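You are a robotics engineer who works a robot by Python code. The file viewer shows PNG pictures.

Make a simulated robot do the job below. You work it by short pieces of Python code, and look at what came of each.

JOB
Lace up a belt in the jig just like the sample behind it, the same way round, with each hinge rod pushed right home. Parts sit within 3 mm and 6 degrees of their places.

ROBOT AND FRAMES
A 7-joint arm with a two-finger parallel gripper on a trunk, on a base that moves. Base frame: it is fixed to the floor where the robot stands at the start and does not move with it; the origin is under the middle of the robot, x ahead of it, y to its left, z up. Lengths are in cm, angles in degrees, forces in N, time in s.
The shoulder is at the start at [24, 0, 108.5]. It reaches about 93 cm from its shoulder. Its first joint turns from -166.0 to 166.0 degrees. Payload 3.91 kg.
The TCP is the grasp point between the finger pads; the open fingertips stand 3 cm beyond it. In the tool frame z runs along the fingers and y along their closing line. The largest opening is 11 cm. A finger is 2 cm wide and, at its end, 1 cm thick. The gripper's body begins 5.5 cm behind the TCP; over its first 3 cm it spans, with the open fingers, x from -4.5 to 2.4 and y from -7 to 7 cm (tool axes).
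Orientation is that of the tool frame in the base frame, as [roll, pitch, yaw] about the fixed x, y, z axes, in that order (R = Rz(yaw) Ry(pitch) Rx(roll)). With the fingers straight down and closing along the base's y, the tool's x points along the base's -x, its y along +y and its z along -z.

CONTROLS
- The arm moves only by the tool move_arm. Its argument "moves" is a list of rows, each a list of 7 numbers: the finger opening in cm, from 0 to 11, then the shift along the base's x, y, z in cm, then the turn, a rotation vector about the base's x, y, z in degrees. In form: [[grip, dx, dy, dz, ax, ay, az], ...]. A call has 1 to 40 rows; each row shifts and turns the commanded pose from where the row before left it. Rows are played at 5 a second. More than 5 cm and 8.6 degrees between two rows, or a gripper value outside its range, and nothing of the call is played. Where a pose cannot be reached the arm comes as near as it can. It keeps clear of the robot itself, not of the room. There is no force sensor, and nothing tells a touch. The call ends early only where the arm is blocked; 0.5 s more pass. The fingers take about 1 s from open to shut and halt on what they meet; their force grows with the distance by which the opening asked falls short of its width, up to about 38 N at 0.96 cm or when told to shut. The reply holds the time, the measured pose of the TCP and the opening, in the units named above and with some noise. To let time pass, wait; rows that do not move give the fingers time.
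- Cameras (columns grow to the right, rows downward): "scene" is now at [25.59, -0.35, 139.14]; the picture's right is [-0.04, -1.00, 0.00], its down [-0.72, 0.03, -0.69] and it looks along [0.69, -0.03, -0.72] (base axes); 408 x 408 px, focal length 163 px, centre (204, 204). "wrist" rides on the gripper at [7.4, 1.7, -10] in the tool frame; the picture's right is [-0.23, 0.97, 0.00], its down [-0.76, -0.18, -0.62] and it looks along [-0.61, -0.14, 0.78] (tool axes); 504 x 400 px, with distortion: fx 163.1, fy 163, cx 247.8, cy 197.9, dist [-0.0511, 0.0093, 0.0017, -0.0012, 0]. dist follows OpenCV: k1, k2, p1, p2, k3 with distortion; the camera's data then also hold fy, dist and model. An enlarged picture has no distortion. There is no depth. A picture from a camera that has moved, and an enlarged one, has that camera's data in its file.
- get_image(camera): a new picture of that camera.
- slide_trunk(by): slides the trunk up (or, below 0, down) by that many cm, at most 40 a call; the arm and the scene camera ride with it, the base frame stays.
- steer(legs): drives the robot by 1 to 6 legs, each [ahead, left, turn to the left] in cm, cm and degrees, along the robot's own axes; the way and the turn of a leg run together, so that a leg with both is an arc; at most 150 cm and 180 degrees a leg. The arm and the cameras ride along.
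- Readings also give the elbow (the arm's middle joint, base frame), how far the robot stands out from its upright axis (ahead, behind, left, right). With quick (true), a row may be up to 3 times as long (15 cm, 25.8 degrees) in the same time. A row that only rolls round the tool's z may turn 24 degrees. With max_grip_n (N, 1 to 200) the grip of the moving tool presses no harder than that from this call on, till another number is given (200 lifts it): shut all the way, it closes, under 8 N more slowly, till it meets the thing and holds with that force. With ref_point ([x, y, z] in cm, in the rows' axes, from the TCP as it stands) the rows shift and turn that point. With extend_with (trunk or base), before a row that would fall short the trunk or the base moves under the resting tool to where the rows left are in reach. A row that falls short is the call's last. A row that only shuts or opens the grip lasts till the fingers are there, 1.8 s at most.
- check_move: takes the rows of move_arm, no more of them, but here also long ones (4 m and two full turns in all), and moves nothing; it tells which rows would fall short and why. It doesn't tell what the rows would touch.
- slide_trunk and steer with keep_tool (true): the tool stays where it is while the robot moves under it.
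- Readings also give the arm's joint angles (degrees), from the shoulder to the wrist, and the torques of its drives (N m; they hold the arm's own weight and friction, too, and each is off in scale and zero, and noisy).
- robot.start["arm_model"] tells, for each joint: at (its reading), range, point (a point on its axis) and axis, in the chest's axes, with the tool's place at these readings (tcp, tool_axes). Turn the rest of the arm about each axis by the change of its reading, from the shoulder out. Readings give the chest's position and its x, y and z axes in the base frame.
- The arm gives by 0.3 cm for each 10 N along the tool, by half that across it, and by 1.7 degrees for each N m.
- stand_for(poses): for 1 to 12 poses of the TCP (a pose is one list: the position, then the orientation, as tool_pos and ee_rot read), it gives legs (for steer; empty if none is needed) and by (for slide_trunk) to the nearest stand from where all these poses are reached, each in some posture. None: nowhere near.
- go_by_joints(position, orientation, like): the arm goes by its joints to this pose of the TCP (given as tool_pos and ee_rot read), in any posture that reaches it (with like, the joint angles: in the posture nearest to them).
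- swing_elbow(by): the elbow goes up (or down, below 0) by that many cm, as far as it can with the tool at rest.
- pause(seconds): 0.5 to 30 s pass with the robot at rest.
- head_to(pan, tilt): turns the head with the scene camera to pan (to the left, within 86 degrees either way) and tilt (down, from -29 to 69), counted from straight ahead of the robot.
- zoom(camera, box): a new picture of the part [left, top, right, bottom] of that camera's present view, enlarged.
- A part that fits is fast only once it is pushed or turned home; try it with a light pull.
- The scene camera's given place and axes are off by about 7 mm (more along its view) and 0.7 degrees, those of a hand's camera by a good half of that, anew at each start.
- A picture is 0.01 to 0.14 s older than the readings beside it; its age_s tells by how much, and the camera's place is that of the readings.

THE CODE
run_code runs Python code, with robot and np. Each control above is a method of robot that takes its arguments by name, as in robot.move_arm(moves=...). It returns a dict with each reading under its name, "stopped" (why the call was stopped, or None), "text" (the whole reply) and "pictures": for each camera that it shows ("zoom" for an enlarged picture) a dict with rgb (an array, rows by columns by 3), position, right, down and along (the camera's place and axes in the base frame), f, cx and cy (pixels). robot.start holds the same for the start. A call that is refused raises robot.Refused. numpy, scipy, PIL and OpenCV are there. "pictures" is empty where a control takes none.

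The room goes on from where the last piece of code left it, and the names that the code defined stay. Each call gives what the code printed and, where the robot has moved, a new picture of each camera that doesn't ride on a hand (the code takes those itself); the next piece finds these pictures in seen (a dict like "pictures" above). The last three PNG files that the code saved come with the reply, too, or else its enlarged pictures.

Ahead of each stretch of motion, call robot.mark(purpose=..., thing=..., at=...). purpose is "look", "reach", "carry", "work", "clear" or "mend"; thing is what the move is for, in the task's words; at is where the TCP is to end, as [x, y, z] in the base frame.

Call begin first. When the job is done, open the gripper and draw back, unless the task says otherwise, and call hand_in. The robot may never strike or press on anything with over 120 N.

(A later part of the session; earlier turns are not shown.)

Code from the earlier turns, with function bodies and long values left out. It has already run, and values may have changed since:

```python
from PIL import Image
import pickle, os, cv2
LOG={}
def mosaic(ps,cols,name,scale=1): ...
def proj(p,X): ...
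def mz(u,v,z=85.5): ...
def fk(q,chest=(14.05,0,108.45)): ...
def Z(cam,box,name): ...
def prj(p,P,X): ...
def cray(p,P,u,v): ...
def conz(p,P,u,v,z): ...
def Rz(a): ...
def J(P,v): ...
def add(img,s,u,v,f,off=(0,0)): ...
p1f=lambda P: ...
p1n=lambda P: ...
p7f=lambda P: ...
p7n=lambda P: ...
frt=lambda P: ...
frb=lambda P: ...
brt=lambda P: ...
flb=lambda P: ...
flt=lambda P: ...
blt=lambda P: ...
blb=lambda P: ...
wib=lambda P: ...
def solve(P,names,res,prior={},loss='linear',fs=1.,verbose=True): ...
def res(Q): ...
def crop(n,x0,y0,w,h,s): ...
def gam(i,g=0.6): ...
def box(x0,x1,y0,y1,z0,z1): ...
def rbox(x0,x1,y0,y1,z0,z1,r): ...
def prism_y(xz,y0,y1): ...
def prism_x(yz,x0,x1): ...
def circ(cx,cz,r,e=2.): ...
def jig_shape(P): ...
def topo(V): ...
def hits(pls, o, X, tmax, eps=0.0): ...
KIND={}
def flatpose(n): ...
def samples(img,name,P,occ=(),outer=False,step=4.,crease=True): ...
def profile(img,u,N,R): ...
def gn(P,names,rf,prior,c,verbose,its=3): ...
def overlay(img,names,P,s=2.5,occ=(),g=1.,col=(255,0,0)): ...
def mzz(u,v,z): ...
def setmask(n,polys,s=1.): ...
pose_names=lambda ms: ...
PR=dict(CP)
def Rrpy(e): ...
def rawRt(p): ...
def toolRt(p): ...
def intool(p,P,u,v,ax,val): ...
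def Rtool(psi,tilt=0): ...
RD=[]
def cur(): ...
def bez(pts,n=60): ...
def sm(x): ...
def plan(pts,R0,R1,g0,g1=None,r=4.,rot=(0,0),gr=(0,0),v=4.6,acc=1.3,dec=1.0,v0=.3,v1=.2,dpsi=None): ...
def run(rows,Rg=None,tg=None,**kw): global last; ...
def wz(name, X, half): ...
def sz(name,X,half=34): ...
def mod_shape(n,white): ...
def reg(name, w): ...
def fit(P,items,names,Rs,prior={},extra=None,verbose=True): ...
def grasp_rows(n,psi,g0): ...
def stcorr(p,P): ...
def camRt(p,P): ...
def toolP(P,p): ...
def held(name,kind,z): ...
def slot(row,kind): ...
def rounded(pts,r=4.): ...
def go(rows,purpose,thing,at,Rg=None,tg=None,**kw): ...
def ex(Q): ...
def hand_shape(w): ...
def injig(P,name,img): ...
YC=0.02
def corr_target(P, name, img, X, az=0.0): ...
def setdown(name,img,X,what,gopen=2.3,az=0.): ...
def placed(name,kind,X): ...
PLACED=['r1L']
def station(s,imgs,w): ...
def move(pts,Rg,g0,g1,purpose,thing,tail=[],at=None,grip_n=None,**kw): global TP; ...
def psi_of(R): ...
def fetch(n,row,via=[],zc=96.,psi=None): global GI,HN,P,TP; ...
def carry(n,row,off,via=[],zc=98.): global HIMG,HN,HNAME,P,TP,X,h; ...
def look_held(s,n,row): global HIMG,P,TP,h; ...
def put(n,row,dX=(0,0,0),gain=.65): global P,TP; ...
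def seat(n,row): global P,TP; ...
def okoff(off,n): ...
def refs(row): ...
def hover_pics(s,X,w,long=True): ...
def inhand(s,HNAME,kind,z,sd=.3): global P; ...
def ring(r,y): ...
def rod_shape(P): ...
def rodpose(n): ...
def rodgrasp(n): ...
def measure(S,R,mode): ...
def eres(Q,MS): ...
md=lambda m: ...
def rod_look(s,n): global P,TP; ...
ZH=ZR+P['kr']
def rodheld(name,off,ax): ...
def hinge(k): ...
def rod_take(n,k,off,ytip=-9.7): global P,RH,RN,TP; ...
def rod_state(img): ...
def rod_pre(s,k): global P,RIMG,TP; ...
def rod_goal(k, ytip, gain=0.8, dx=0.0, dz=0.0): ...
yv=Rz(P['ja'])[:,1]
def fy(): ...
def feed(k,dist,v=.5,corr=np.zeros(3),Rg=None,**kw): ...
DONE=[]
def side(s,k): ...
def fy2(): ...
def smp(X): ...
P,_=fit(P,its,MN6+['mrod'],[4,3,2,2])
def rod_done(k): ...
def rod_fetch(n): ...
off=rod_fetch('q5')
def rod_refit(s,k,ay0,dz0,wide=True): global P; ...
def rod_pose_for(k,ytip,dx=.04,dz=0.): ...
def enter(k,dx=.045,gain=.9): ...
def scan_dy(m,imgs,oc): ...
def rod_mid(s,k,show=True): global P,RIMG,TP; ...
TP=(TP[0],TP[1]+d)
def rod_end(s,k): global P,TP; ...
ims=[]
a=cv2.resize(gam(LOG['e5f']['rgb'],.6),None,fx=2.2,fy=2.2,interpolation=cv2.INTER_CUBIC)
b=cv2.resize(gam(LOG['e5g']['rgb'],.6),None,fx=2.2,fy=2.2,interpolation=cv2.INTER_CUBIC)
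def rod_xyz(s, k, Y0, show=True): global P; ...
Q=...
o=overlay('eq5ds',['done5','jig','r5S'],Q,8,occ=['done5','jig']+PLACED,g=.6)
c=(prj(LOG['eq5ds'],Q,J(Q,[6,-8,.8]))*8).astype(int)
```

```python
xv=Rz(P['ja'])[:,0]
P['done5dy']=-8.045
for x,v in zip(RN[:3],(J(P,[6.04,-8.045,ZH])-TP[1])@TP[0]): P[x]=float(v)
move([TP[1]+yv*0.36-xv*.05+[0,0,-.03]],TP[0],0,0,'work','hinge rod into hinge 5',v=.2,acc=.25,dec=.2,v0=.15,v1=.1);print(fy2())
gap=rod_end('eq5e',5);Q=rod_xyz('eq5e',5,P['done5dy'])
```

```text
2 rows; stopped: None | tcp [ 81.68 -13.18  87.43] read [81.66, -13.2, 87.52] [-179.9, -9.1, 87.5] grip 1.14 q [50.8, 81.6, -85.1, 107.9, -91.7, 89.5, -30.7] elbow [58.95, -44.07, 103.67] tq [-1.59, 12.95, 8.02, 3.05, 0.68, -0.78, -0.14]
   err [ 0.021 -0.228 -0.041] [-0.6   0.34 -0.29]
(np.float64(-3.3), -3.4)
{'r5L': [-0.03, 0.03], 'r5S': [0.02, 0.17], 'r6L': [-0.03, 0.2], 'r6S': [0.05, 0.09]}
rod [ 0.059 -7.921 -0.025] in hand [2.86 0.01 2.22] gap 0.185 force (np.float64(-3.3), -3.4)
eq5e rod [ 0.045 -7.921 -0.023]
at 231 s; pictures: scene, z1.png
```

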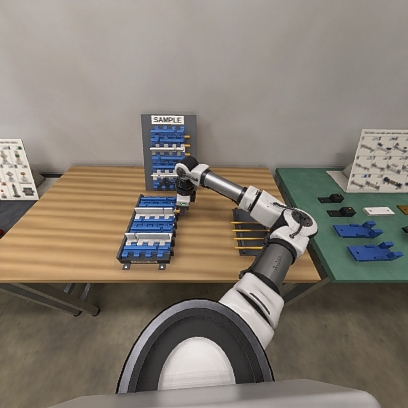

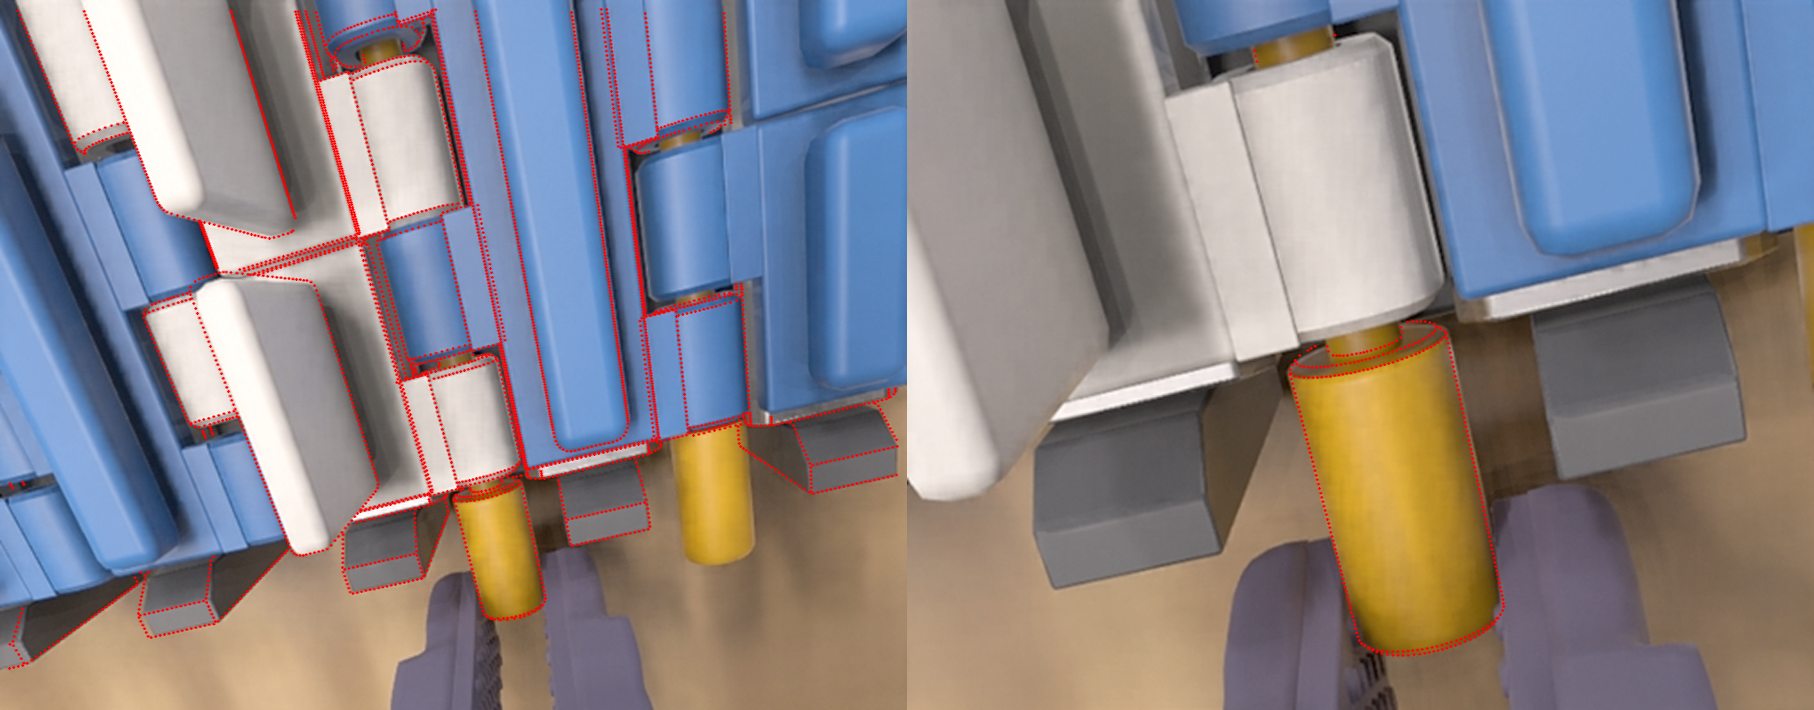

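```python
for s in ['eq5','eq5b','eq5c','eq5d','eq5e']:
    Q=dict(P);out={}
    Q,_=fit(Q,[(s+'s','jig','any',PLACED)],['jx','jy'],[3,2],verbose=False)
    for m in ['r6S','r5L','r7L','r4S','r4L','r6L']:
        Q2,_=fit(Q,[(s+'s',m,'any',PLACED+['jig'])],[m+'dx',m+'dy'],[2,2],{m+'dx':(P[m+'dx'],.2),m+'dy':(P[m+'dy'],.2)},verbose=False)
        out[m]=np.round(np.array([Q2[m+'dx'],Q2[m+'dy']])-slot(int(m[1]),KIND[m])[:2]-[0,YC],2).tolist()
    print(s,round(Q['jx']-P['jx'],3),round(Q['jy']-P['jy'],3),out)
print(list(LOG)[:90])
ims=[]
for s in ['eq5','eq5c']:
    c=prj(LOG[s+'s'],P,J(P,[6,4,1])).astype(int);ims.append(gam(crop(s+'s',max(0,c[0]-70),c[1]-70,150,130,6),.6))
mosaic(ims,2,'z1.png')
```

```text
eq5 0.035 0.009 {'r6S': [0.02, 0.11], 'r5L': [-0.06, 0.09], 'r7L': [-0.0, 0.08], 'r4S': [-0.03, 0.03], 'r4L': [-0.04, 0.01], 'r6L': [-0.04, 0.21]}
eq5b 0.038 0.004 {'r6S': [-0.01, 0.1], 'r5L': [-0.06, 0.09], 'r7L': [-0.02, 0.07], 'r4S': [-0.03, 0.03], 'r4L': [-0.05, 0.01], 'r6L': [-0.04, 0.19]}
eq5c 0.04 0.007 {'r6S': [0.0, 0.11], 'r5L': [-0.06, 0.09], 'r7L': [-0.02, 0.07], 'r4S': [-0.03, 0.03], 'r4L': [-0.05, 0.01], 'r6L': [-0.03, 0.19]}
eq5d 0.038 0.006 {'r6S': [-0.02, 0.1], 'r5L': [-0.06, 0.09], 'r7L': [-0.01, 0.07], 'r4S': [-0.04, 0.03], 'r4L': [-0.04, 0.01], 'r6L': [-0.03, 0.21]}
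eq5e 0.045 0.01 {'r6S': [0.08, 0.12], 'r5L': [-0.06, 0.09], 'r7L': [-0.02, 0.07], 'r4S': [-0.03, 0.03], 'r4L': [-0.05, 0.01], 'r6L': [-0.03, 0.18]}
['A0', 'A1', 'A2', 'A3', 'W0', 'A4', 'A5', 'A6', 'A7', 'W1', 'S0', 'S1', 'B0', 'B1', 'B2', 'B3', 'B4', 'B5', 'B6', 'B7', 'BW0', 'BW1', 'F0', 'F1', 'oB1', 'oB2', 'BW2', 'B8', 'last', 'h1', 'h1s', 'h1b', 'h1c', 'h1f', 'h1t', 'g1', 'g1s', 'g1c', 'p1', 'p1b', 'p1c', 'p1s', 'p1d', 's2a', 's2b', 's2c', 's2s', 's3a', 's3b', 's3c', 's3s', 'C0', 'C1', 'C2', 'C3', 'fSB4a', 'fSB4b', 'cSB4g', 'cSB4a', 'cSB4b', 'cSB4c', 'cSB4s', 'dSB4a', 'dSB4b', 'dSB4c', 'dSB4s', 'fLW2a', 'fLW2b', 'k1', 'cLW2g', 'cLW2a', 'cLW2b', 'cLW2c', 'cLW2s', 'dLW2a', 'dLW2b', 'dLW2c', 'dLW2s', 'fSW2a', 'fSW2b', 'cSW2g', 'cSW2a', 'cSW2b', 'cSW2c', 'cSW2s', 'dSW2a', 'dSW2b', 'dSW2c', 'dSW2s', 'fLB4a']
at 231 s; pictures: z1.png
```

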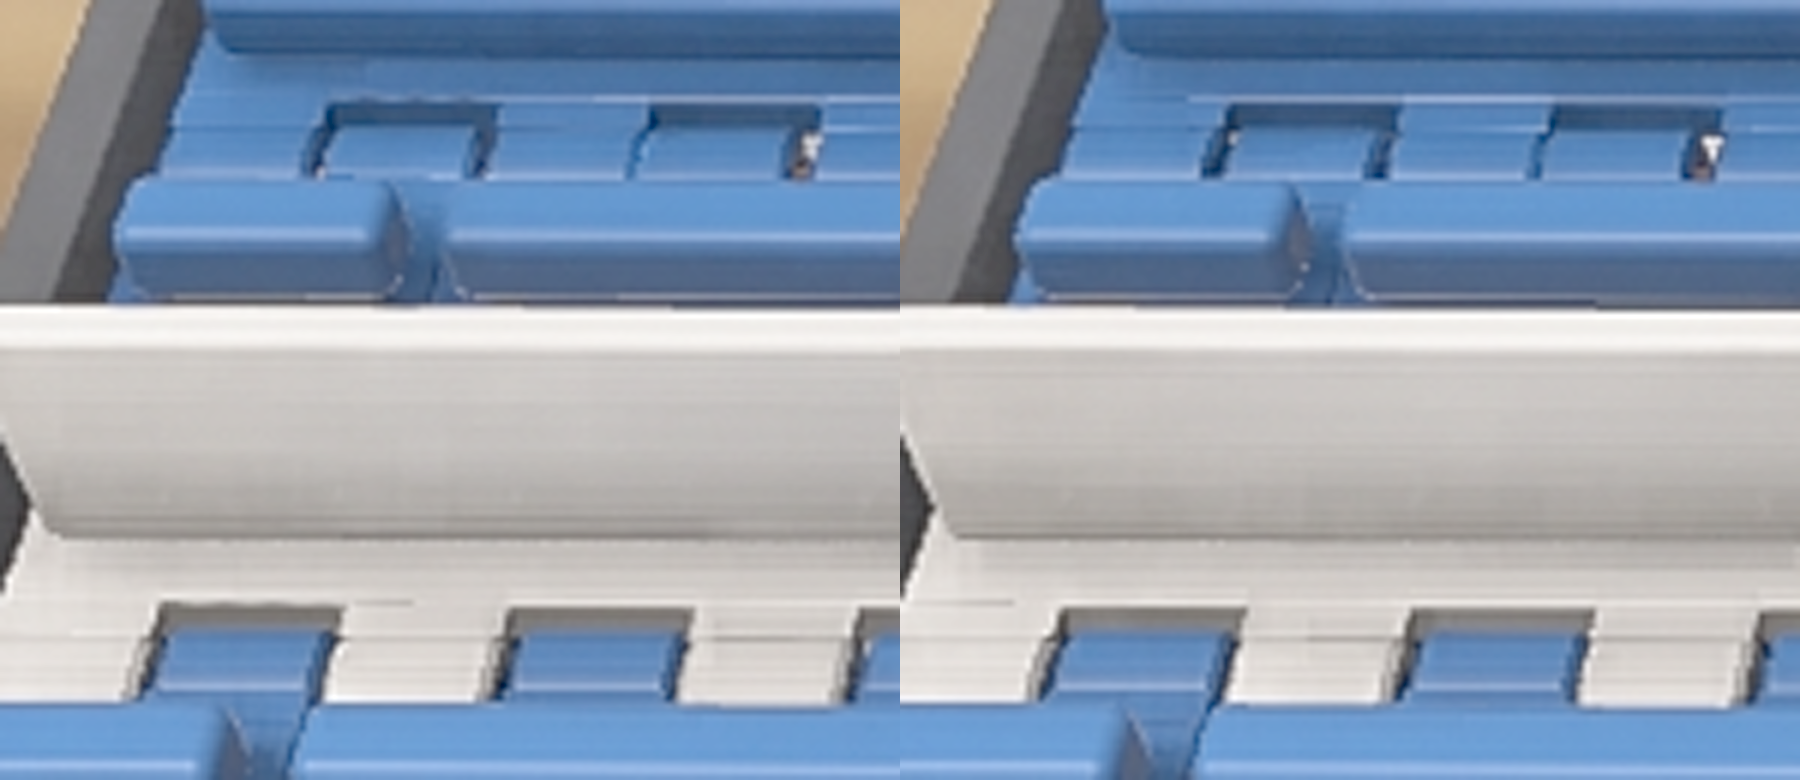

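```python
ims=[]
for s in ['A0','A1','A2','A3','A4','A5','A6','A7','B0','B1','B2','B3','B4','B5','B6','B7']:
    im=cv2.resize(gam(LOG[s]['rgb'],.6),(408,408)).copy();cv2.putText(im,s,(5,25),0,.8,(255,0,0),2);ims.append(im)
mosaic(ims,4,'z1.png')
ims=[]
for s in [k for k in LOG if k.startswith(('pq5','mq5','fq5')) and k[-1] in 'bs' and len(k)>=4][:12]:
    im=cv2.resize(gam(LOG[s]['rgb'],.6),(504,400)).copy();cv2.putText(im,s,(5,25),0,.8,(255,0,0),2);ims.append(im)
mosaic(ims,4,'z2.png')
```

```text
at 231 s; pictures: z1.png
```

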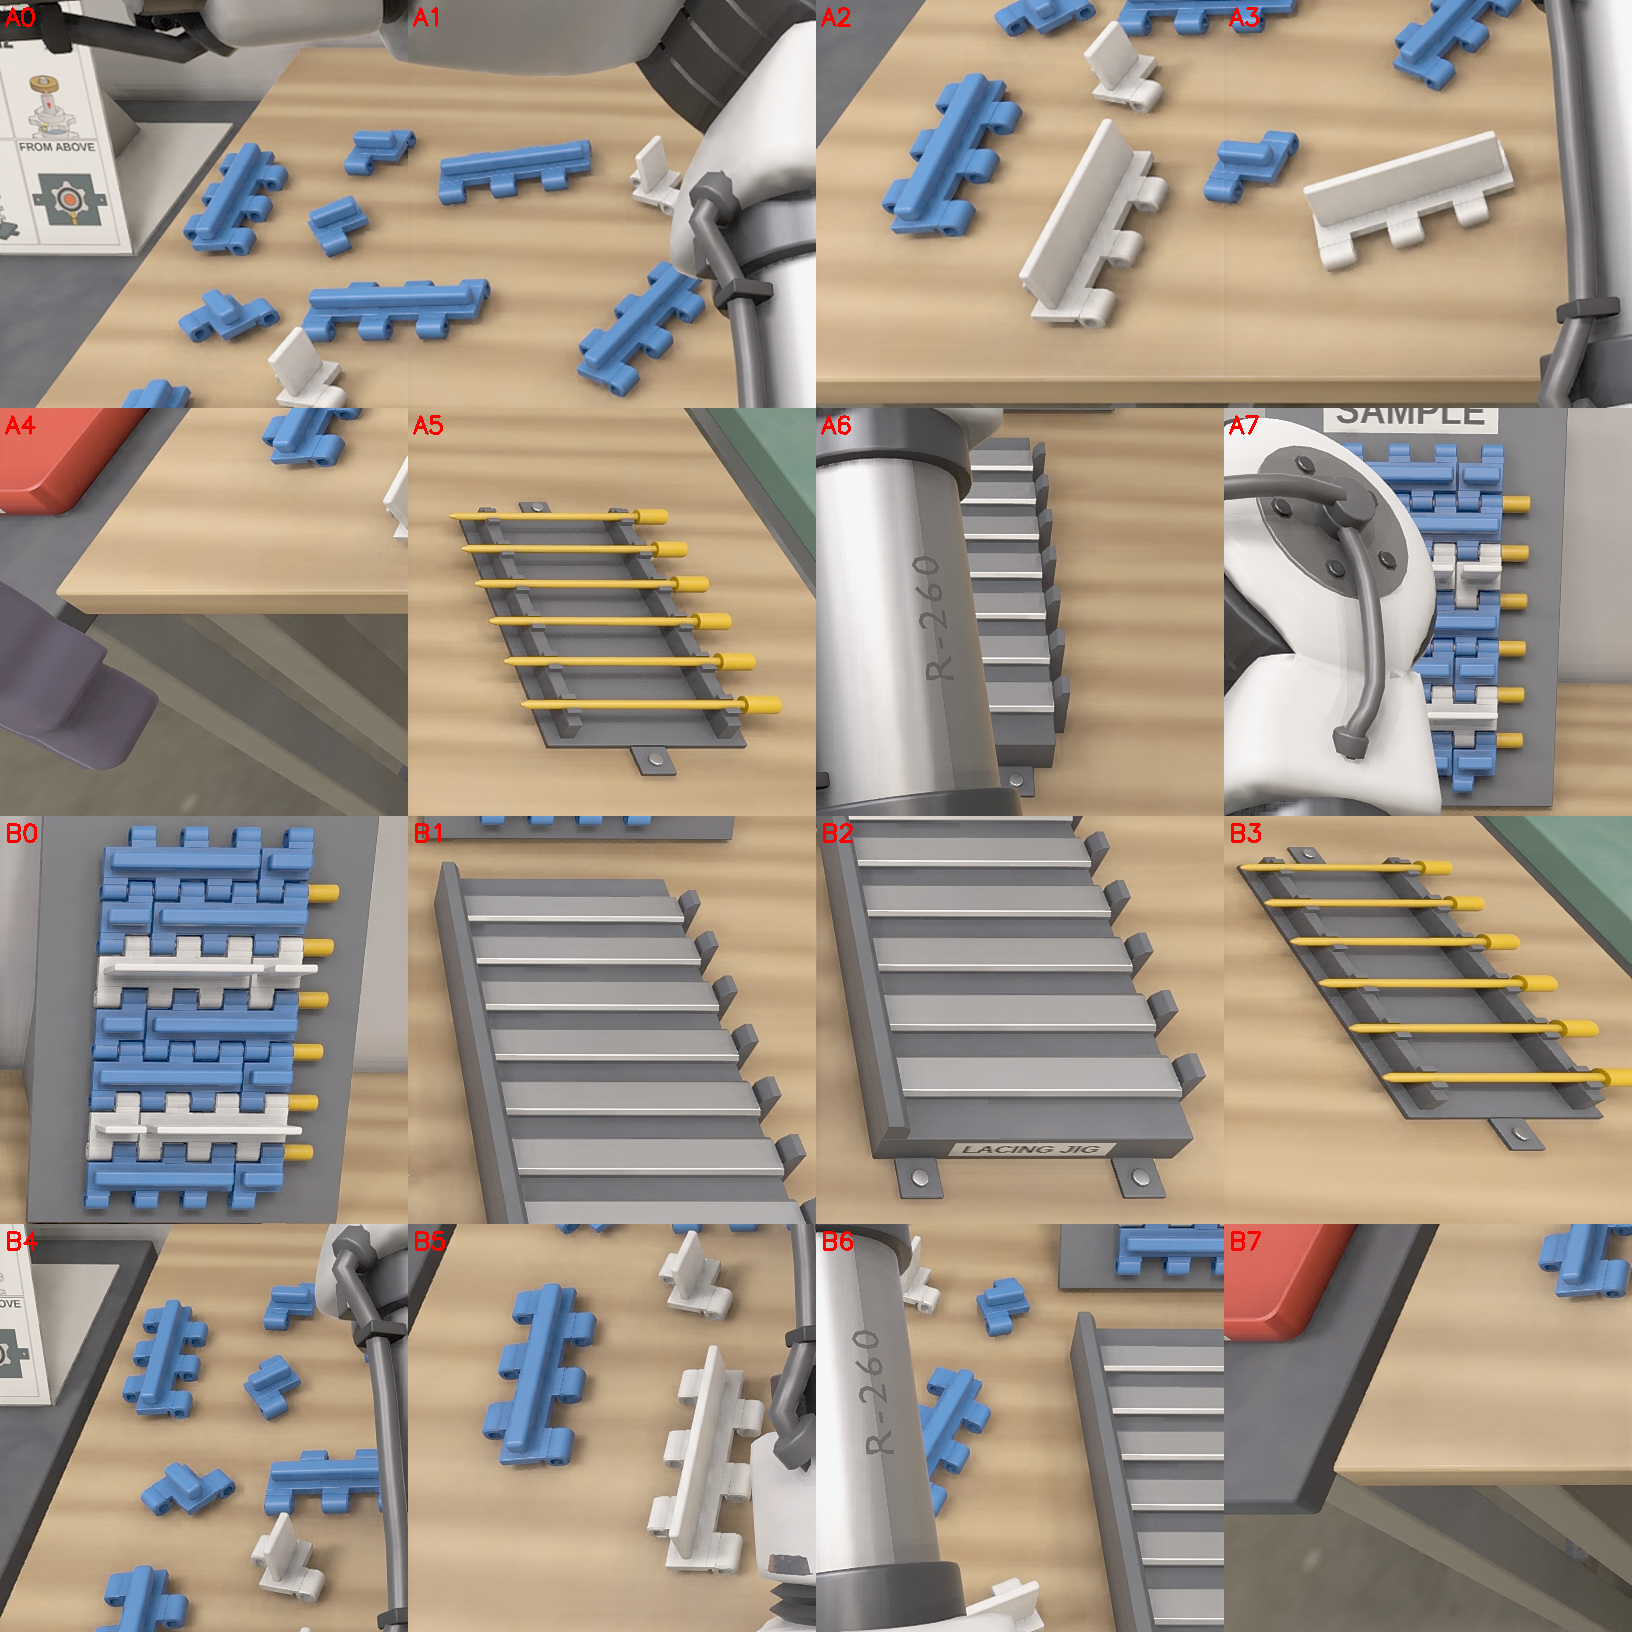

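```python
sz('e5f2',J(P,[6,5.5,1]),8)
a=gam(LOG['e5f']['rgb'],.6);b=gam(LOG['e5f2']['rgb'],.6)
print(LOG['e5f']['cx'],LOG['e5f2']['cx'],LOG['e5f']['cy'],LOG['e5f2']['cy'])
def sh(a,b,x0,y0,x1,y1):
    A=cv2.cvtColor(a,cv2.COLOR_RGB2GRAY).astype(np.float32);B=cv2.cvtColor(b,cv2.COLOR_RGB2GRAY).astype(np.float32)
    r=cv2.matchTemplate(B[y0-6:y1+6,x0-6:x1+6],A[y0:y1,x0:x1],cv2.TM_CCOEFF_NORMED);j,i=np.unravel_index(r.argmax(),r.shape)
    f=lambda m,c,p:(m-p)/(2*(m-2*c+p))
    return round(i-6+f(*r[j,i-1:i+2]),2),round(j-6+f(*r[j-1:j+2,i]),2),round(float(r.max()),3)
print('r6S',sh(a,b,130,85,262,145),'r6L',sh(a,b,268,85,390,145),'r4S',sh(a,b,40,320,190,390),'r5L',sh(a,b,50,152,200,290),'r7L',sh(a,b,150,8,300,50))
Image.fromarray(cv2.resize(np.hstack([a,b,np.clip(128+3*(b.astype(int)-a),0,255).astype(np.uint8)]),None,fx=1.5,fy=1.5)).save('z1.png')
```

```text
1164.0 1164.0 92.0 92.0
r6S (np.float64(-2.9), np.float64(0.31), 0.993) r6L (np.float64(-3.06), np.float64(0.67), 0.988) r4S (np.float64(-3.04), np.float64(0.92), 0.994) r5L (np.float64(-2.93), np.float64(0.7), 0.996) r7L (np.float64(-3.01), np.float64(0.44), 0.991)
at 231 s; pictures: z1.png
```

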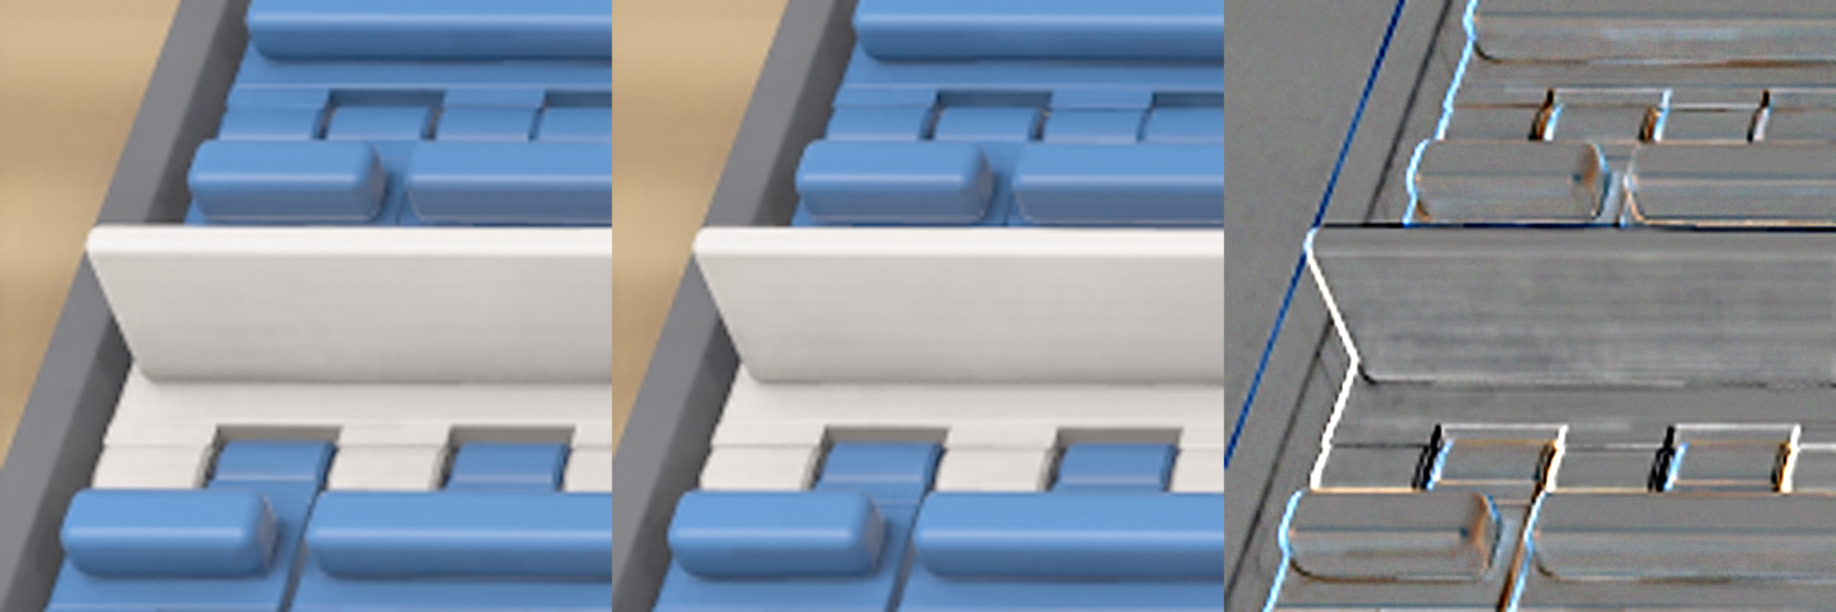

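```python
move([TP[1]+yv*0.04+[0,0,.14]],TP[0],0,0,'work','hinge rod into hinge 5',v=.15,acc=.25,dec=.2,v0=.15,v1=.1);print(fy2())
gap=rod_end('eq5f',5);Q=rod_xyz('eq5f',5,P['done5dy'])
```

```text
2 rows; stopped: None | tcp [ 81.65 -13.17  87.45] read [81.63, -13.19, 87.54] [-179.9, -9.0, 87.4] grip 1.14 q [50.8, 81.7, -85.1, 108.0, -91.8, 89.5, -30.5] elbow [58.95, -44.07, 103.67] tq [-3.59, 13.36, 9.13, 3.24, 1.05, -1.31, -0.13]
   err [-0.04   0.002 -0.135] [-0.65  0.43 -0.27]
(np.float64(-7.5), -5.8)
{'r5L': [-0.03, 0.03], 'r5S': [0.02, 0.16], 'r6L': [-0.03, 0.2], 'r6S': [0.05, 0.09]}
rod [ 0.037 -7.92  -0.01 ] in hand [2.86 0.01 2.22] gap 0.181 force (np.float64(-7.5), -5.8)
eq5f rod [ 2.900e-02 -7.916e+00  5.000e-03]
at 231 s; pictures: scene, z1.png
```

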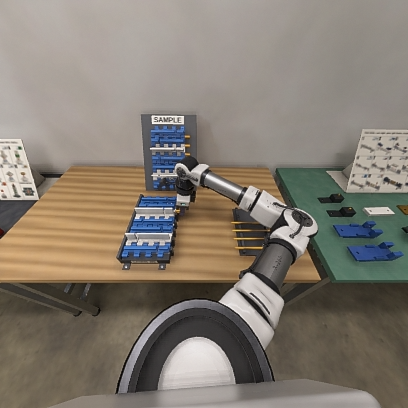

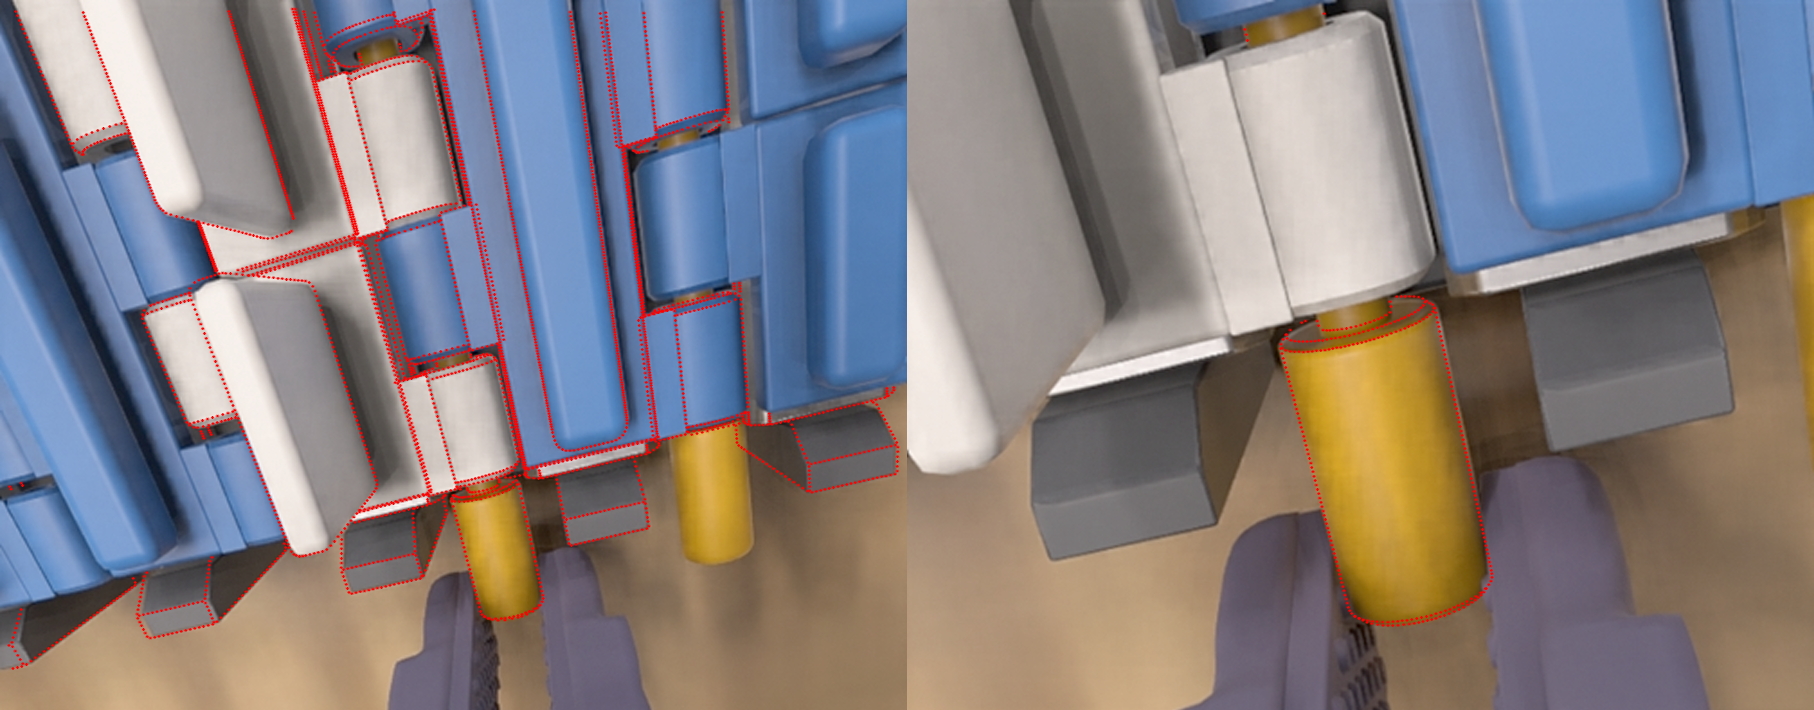

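```python
t0=TP[1].copy();u=np.array([0,0,1.])
rows=[[0,*(-yv*.2),0,0,0],[0,*(-yv*.14+u*.03),0,0,0],[0,*(u*.02),0,0,0],[0,*(yv*.16),0,0,0],[0,*(yv*.15),0,0,0]]
rows=[[float(x) for x in r] for r in rows]
robot.mark(purpose='work',thing='hinge rod into hinge 5',at=[float(a) for a in t0+yv*.18+u*.1]);run(rows);print(fy2())
TP=(TP[0],t0+yv*.09+u*.1)
gap=rod_end('eq5g',5);Q=rod_xyz('eq5g',5,P['done5dy'])
```

```text
5 rows; stopped: None | tcp [ 81.64 -12.96  87.67] read [81.71, -12.82, 87.55] [-179.8, -9.3, 87.6] grip 1.14 q [50.6, 81.7, -85.0, 107.9, -91.5, 89.4, -30.6] elbow [59.01, -44.08, 103.71] tq [-0.2, 14.19, 8.15, 1.08, 0.06, -0.17, -0.15]
(np.float64(-0.4), -0.6)
{'r5L': [-0.04, 0.03], 'r5S': [0.02, 0.17], 'r6L': [-0.03, 0.21], 'r6S': [0.05, 0.09]}
rod [ 0.011 -7.679  0.033] in hand [2.83 0.01 2.3 ] gap -0.056 force (np.float64(-0.4), -0.6)
eq5g rod [ 5.000e-03 -7.654e+00  1.180e-01]
at 232 s; pictures: scene, z1.png
```

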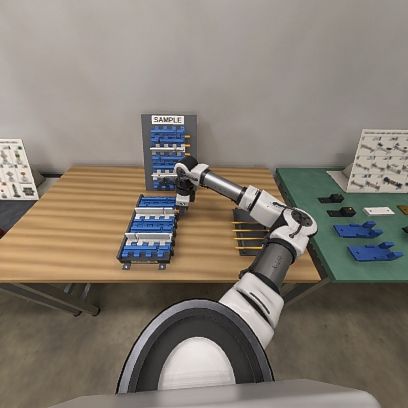

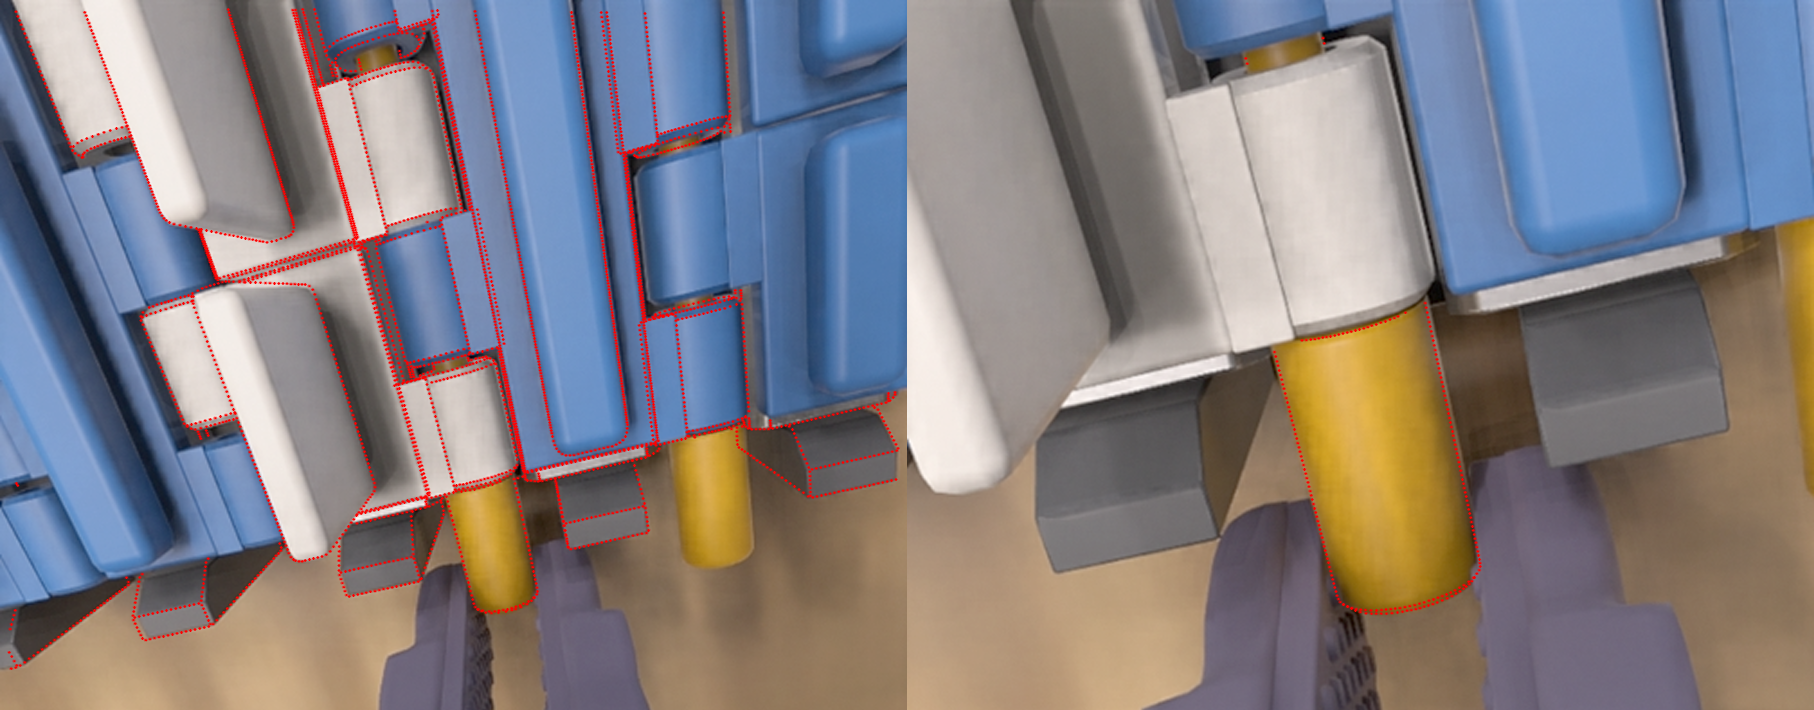

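```python
move([TP[1]-yv*0.17+[0,0,.04]],TP[0],0,0,'work','hinge rod in hinge 5 (light pull)',v=.15,acc=.25,dec=.2,v0=.15,v1=.1);print(fy2())
gap=rod_end('eq5h',5);Q=rod_xyz('eq5h',5,P['done5dy'])
```

```text
2 rows; stopped: None | tcp [ 81.59 -13.07  87.65] read [81.68, -13.01, 87.75] [-179.8, -9.3, 87.7] grip 1.14 q [50.8, 81.7, -85.0, 107.9, -91.5, 89.4, -30.8] elbow [59.27, -43.96, 103.44] tq [-0.18, 13.75, 8.24, 1.79, 0.1, -0.2, -0.14]
   err [-0.062  0.048  0.03 ] [-0.47  0.48 -0.07]
(np.float64(-0.4), -0.8)
{'r5L': [-0.03, 0.03], 'r5S': [0.02, 0.17], 'r6L': [-0.03, 0.2], 'r6S': [0.05, 0.09]}
rod [ 0.022 -7.784  0.046] in hand [2.83 0.01 2.28] gap 0.045 force (np.float64(-0.4), -0.8)
eq5h rod [ 0.022 -7.751  0.152]
at 233 s; pictures: scene, z1.png
```

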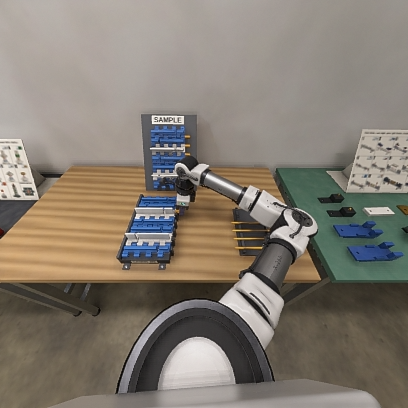

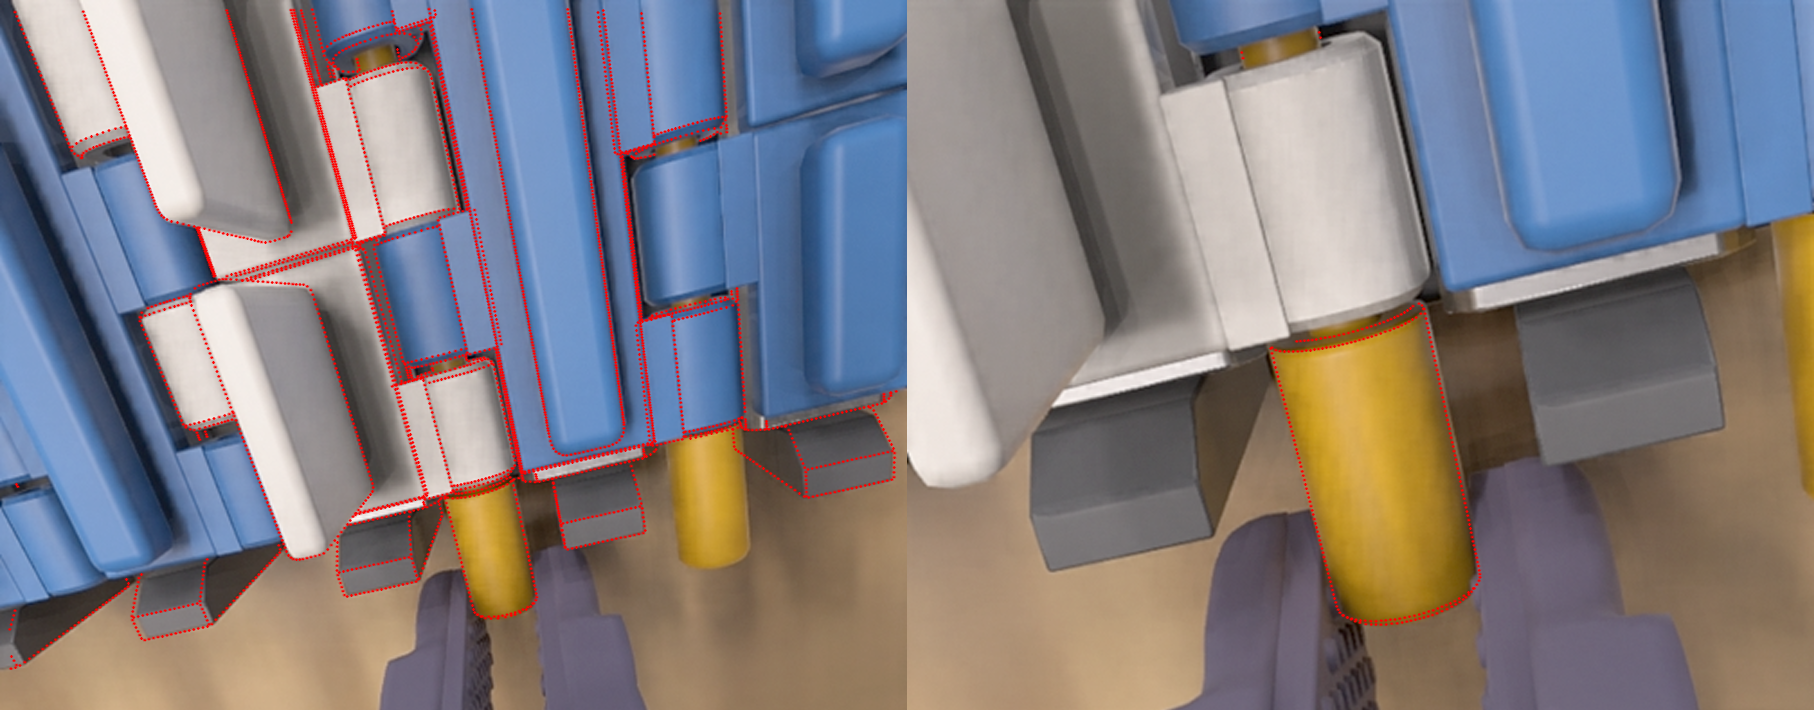

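```python
P['done5dy']=-7.78;P['done5dz']=ZH;DONE.append('done5')
robot.mark(purpose='clear',thing='hinge rod in hinge 5',at=[float(a) for a in TP[1]]);run([[2.2,0,0,0,0,0,0]])
off=rod_fetch('q4')
```

```text
1 rows; stopped: None | tcp [ 81.62 -13.06  87.69] read [81.7, -13.04, 87.71] [-179.8, -9.2, 87.6] grip 2.22 q [50.7, 81.7, -84.9, 107.9, -91.4, 89.4, -30.7] elbow [59.28, -44.24, 103.69] tq [-0.22, 14.0, 8.11, 1.46, -0.01, -0.22, -0.16]
16 rows; stopped: None | tcp [ 74.72 -51.26  86.2 ] read [74.76, -51.19, 86.2] [-179.7, 0.2, 87.3] grip 2.22 q [87.3, 83.4, -87.3, 98.4, -96.3, 94.0, -76.4] elbow [38.81, -54.25, 104.97] tq [-0.99, 14.82, 8.18, 1.25, -0.14, -0.09, -0.08]
   err [-0.139 -0.072  0.141] [-0.43  0.32 -0.06]
n=1655 med=0.24 fq4dx=0.077(0.004) fq4dy=0.082(0.010) fq4dz=0.134(0.011) fq4ax=0.205(0.061) fq4ay=-0.165(0.052) fq4az=0.063(0.031)
shoulder in tool [2.38 0.07 1.76] axis in tool [ 1.    -0.    -0.004]
Traceback (most recent call last):
  File "code99", line 3, in <module>
    off=rod_fetch('q4')
  File "code77", line 10, in rod_fetch
    off=rod_look('f'+n,n);assert abs(off[0]-GY)<.2 and abs(off[1])<.25 and abs(off[2]-GD)<.25,off
                                 ^^^^^^^^^^^^^^^^^^^^^^^^^^^^^^^^^^^^^^^^^^^^^^^^^^^^^^^^^^^^
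AssertionError: [2.37968123 0.06704413 1.76460004]
at 237 s; pictures: scene, z0.png
```

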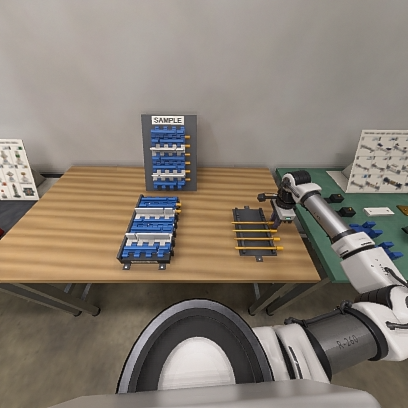

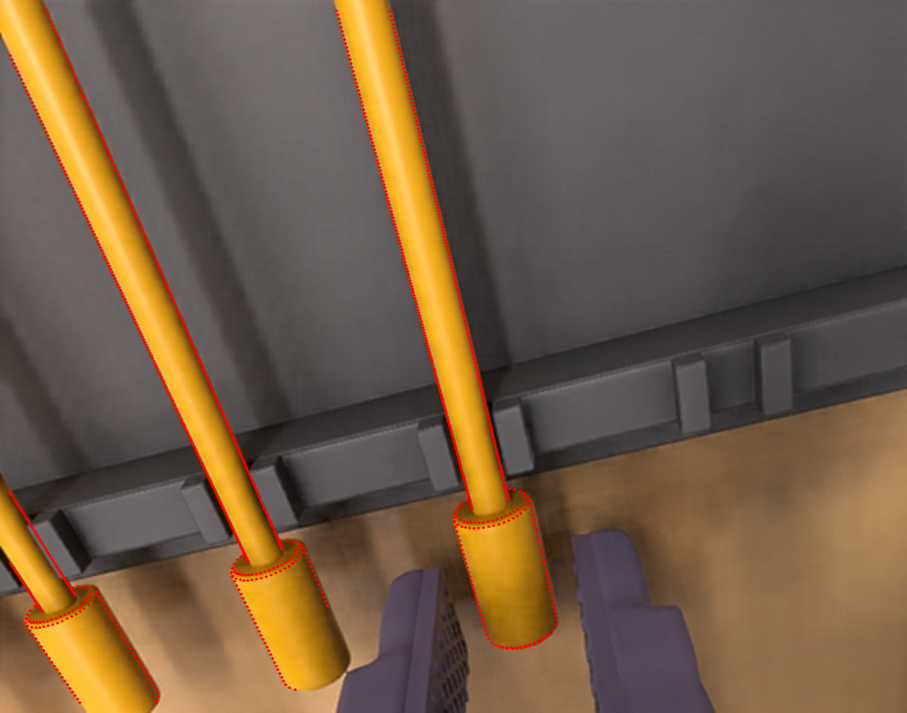

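```python
d=TP[0]@np.array([0,off[1],off[2]-1.35])
move([TP[1]+d],TP[0],2.2,2.2,'reach','hinge rod',v=.3,acc=.25,dec=.2,v0=.15,v1=.1)
off=(np.array([P['q4x'],P['q4y'],P['qz']])-TP[1])@TP[0];print(off)
rod_take('q4',4,off,ytip=-9.1);rod_pre('pq4',4);print(np.round([P[x] for x in RN],3))
```

```text
2 rows; stopped: None | tcp [ 74.65 -51.27  85.93] read [74.75, -51.23, 85.97] [-179.7, 0.2, 87.3] grip 2.22 q [87.3, 83.3, -87.5, 98.4, -96.5, 93.8, -76.3] elbow [39.03, -54.53, 104.46] tq [-0.15, 14.82, 8.08, 1.5, -0.13, -0.05, -0.13]
   err [-0.176 -0.091 -0.213] [-0.06  0.17 -0.19]
[2.37968123 0.0443219  1.57509854]
1 rows; stopped: None | tcp [ 74.65 -51.27  85.92] read [74.75, -51.24, 85.96] [-179.7, 0.2, 87.3] grip 1.12 q [87.3, 83.3, -87.5, 98.4, -96.5, 93.8, -76.3] elbow [39.03, -54.53, 104.46] tq [-0.14, 14.95, 8.15, 1.29, -0.05, 0.03, -0.12]
n=334 med=0.08 Hq4dx=2.346(0.020) Hq4dy=-0.021(0.005) Hq4dz=1.560(0.026) Hq4ay=0.142(0.278) Hq4az=0.437(0.056)
17 rows; stopped: None | tcp [ 77.09 -29.09  87.13] read [77.01, -28.91, 87.06] [-179.7, 0.4, 87.8] grip 1.12 q [70.3, 84.0, -87.2, 115.1, -94.2, 95.5, -43.1] elbow [49.15, -51.15, 104.62] tq [-0.58, 13.08, 7.82, 1.43, 0.02, 0.07, -0.09]
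   err [ 0.079 -0.279 -0.191] [-0.38  0.32 -0.09]
n=794 med=0.30 pq4dx=-0.027(0.023) pq4dy=0.203(0.036) pq4dz=0.168(0.026) pq4ax=0.194(0.097) pq4ay=-0.124(0.096) pq4az=-0.024(0.092) Hq4dx=2.323(0.017) Hq4dy=-0.017(0.004) Hq4dz=1.605(0.023) Hq4ay=0.103(0.160) Hq4az=0.345(0.040)
shoulder - line [  0.06  -24.666  -0.076] tip - line [ 0.067 -9.202 -0.138]
jig shift in head picture 0.034 0.001
[ 2.323 -0.017  1.605  0.103  0.345]
at 243 s; pictures: scene, z1.png
```

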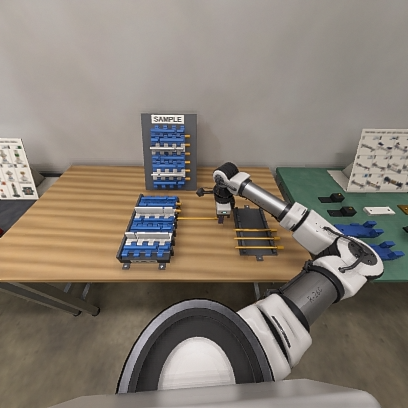

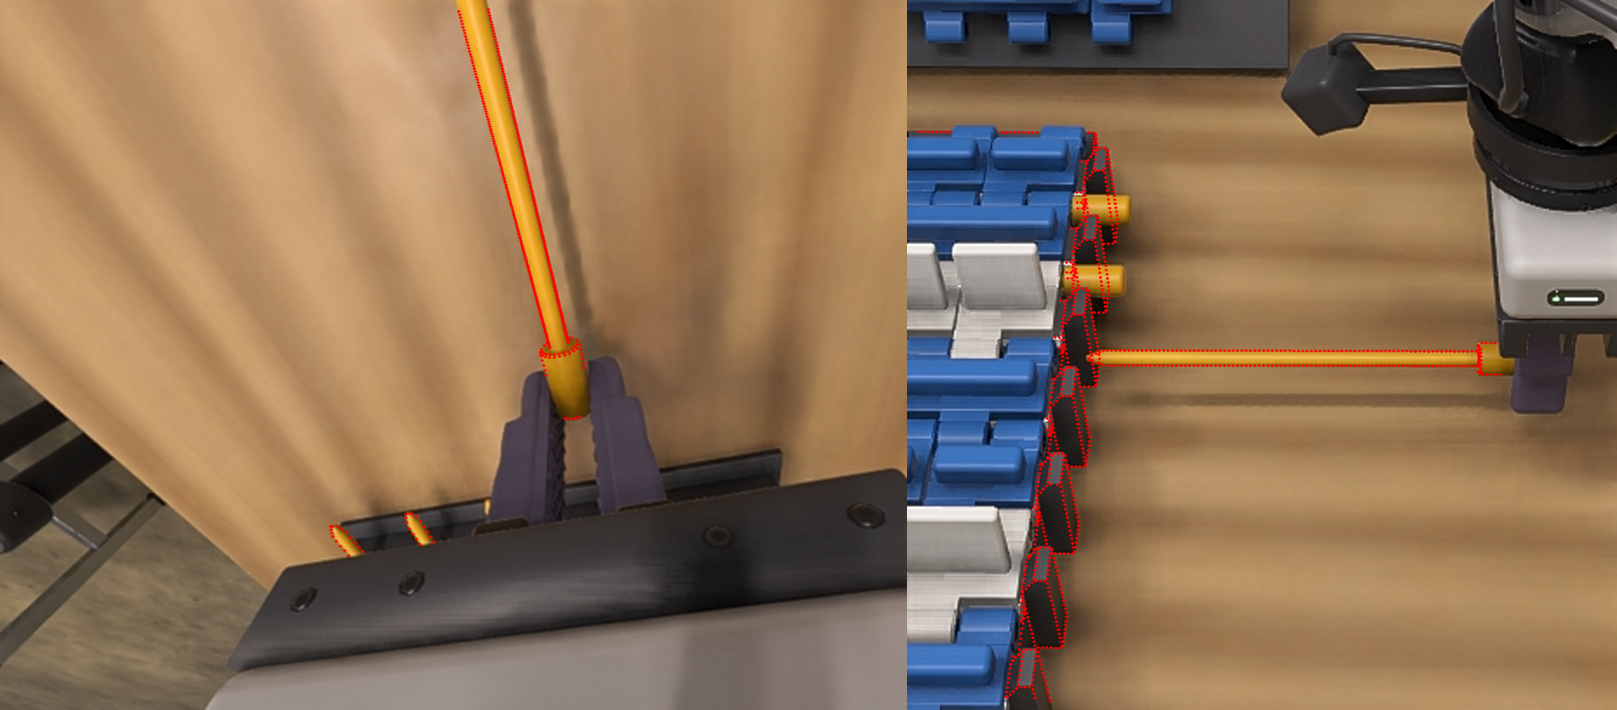

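```python
def enter(k,dx=.045,gain=.9,dz=.06,depth=1.):
    Rg,tg=rod_goal(k,hinge(k)[1]+depth,gain=gain,dx=dx,dz=dz);sh,tip=rod_state(RIMG);d=hinge(k)[1]-tip[1]
    move([tg-yv*(depth+d*.4),tg],Rg,0,0,'work',f'hinge rod into hinge {k}',r=.25,rot=(0,depth),v=.4,acc=.2,dec=.2,v0=.15,v1=.15);print('force',fy2())
    assert abs(fy())<4
    return P['qL']-depth
left=enter(4)
feed(4,4.5,v=.8);assert abs(fy())<4
feed(4,left-4.5-1.2,v=.9)
gap=rod_end('eq4',4);Q=rod_xyz('eq4',4,P['done4dy'])
```

```text
7 rows; stopped: None | tcp [ 77.15 -26.66  87.17] read [77.16, -26.63, 87.33] [-179.7, -0.1, 87.8] grip 1.12 q [67.8, 84.1, -87.1, 115.7, -93.8, 95.4, -40.1] elbow [50.52, -50.86, 104.73] tq [-1.07, 12.63, 7.76, 1.06, -0.04, -0.15, -0.13]
   err [-0.009 -0.107 -0.256] [-0.03 -0.01  0.15]
force (np.float64(-2.5), -0.5)
9 rows; stopped: None | tcp [ 77.41 -22.18  87.36] read [77.25, -21.98, 87.35] [-179.7, -0.1, 87.8] grip 1.12 q [62.3, 83.8, -86.9, 116.4, -93.9, 95.7, -33.9] elbow [53.5, -48.94, 104.52] tq [-0.24, 13.58, 7.93, 1.11, -0.02, -0.08, -0.13]
   err [ 0.054 -0.119 -0.067] [0.14 0.01 0.05]
   force -0.5
13 rows; stopped: None | tcp [ 77.61 -13.38  87.22] read [77.73, -13.38, 87.34] [-179.7, 0.0, 87.9] grip 1.12 q [50.4, 83.2, -87.0, 115.1, -94.6, 95.7, -23.3] elbow [59.38, -44.19, 104.42] tq [-0.25, 13.02, 7.88, 1.18, -0.11, -0.1, -0.13]
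   err [-0.134 -0.078 -0.205] [ 0.16  0.15 -0.02]
   force -0.6
{'r4L': [-0.01, 0.19], 'r4S': [0.06, 0.08], 'r5L': [-0.06, 0.07], 'r5S': [-0.01, 0.21]}
rod [ 5.700e-02 -9.075e+00  3.000e-03] in hand [ 2.35 -0.01  1.54] gap 1.363 force (np.float64(-0.6), -0.3)
eq4 rod [ 0.04  -9.054  0.04 ]
at 249 s; pictures: scene, z1.png
```

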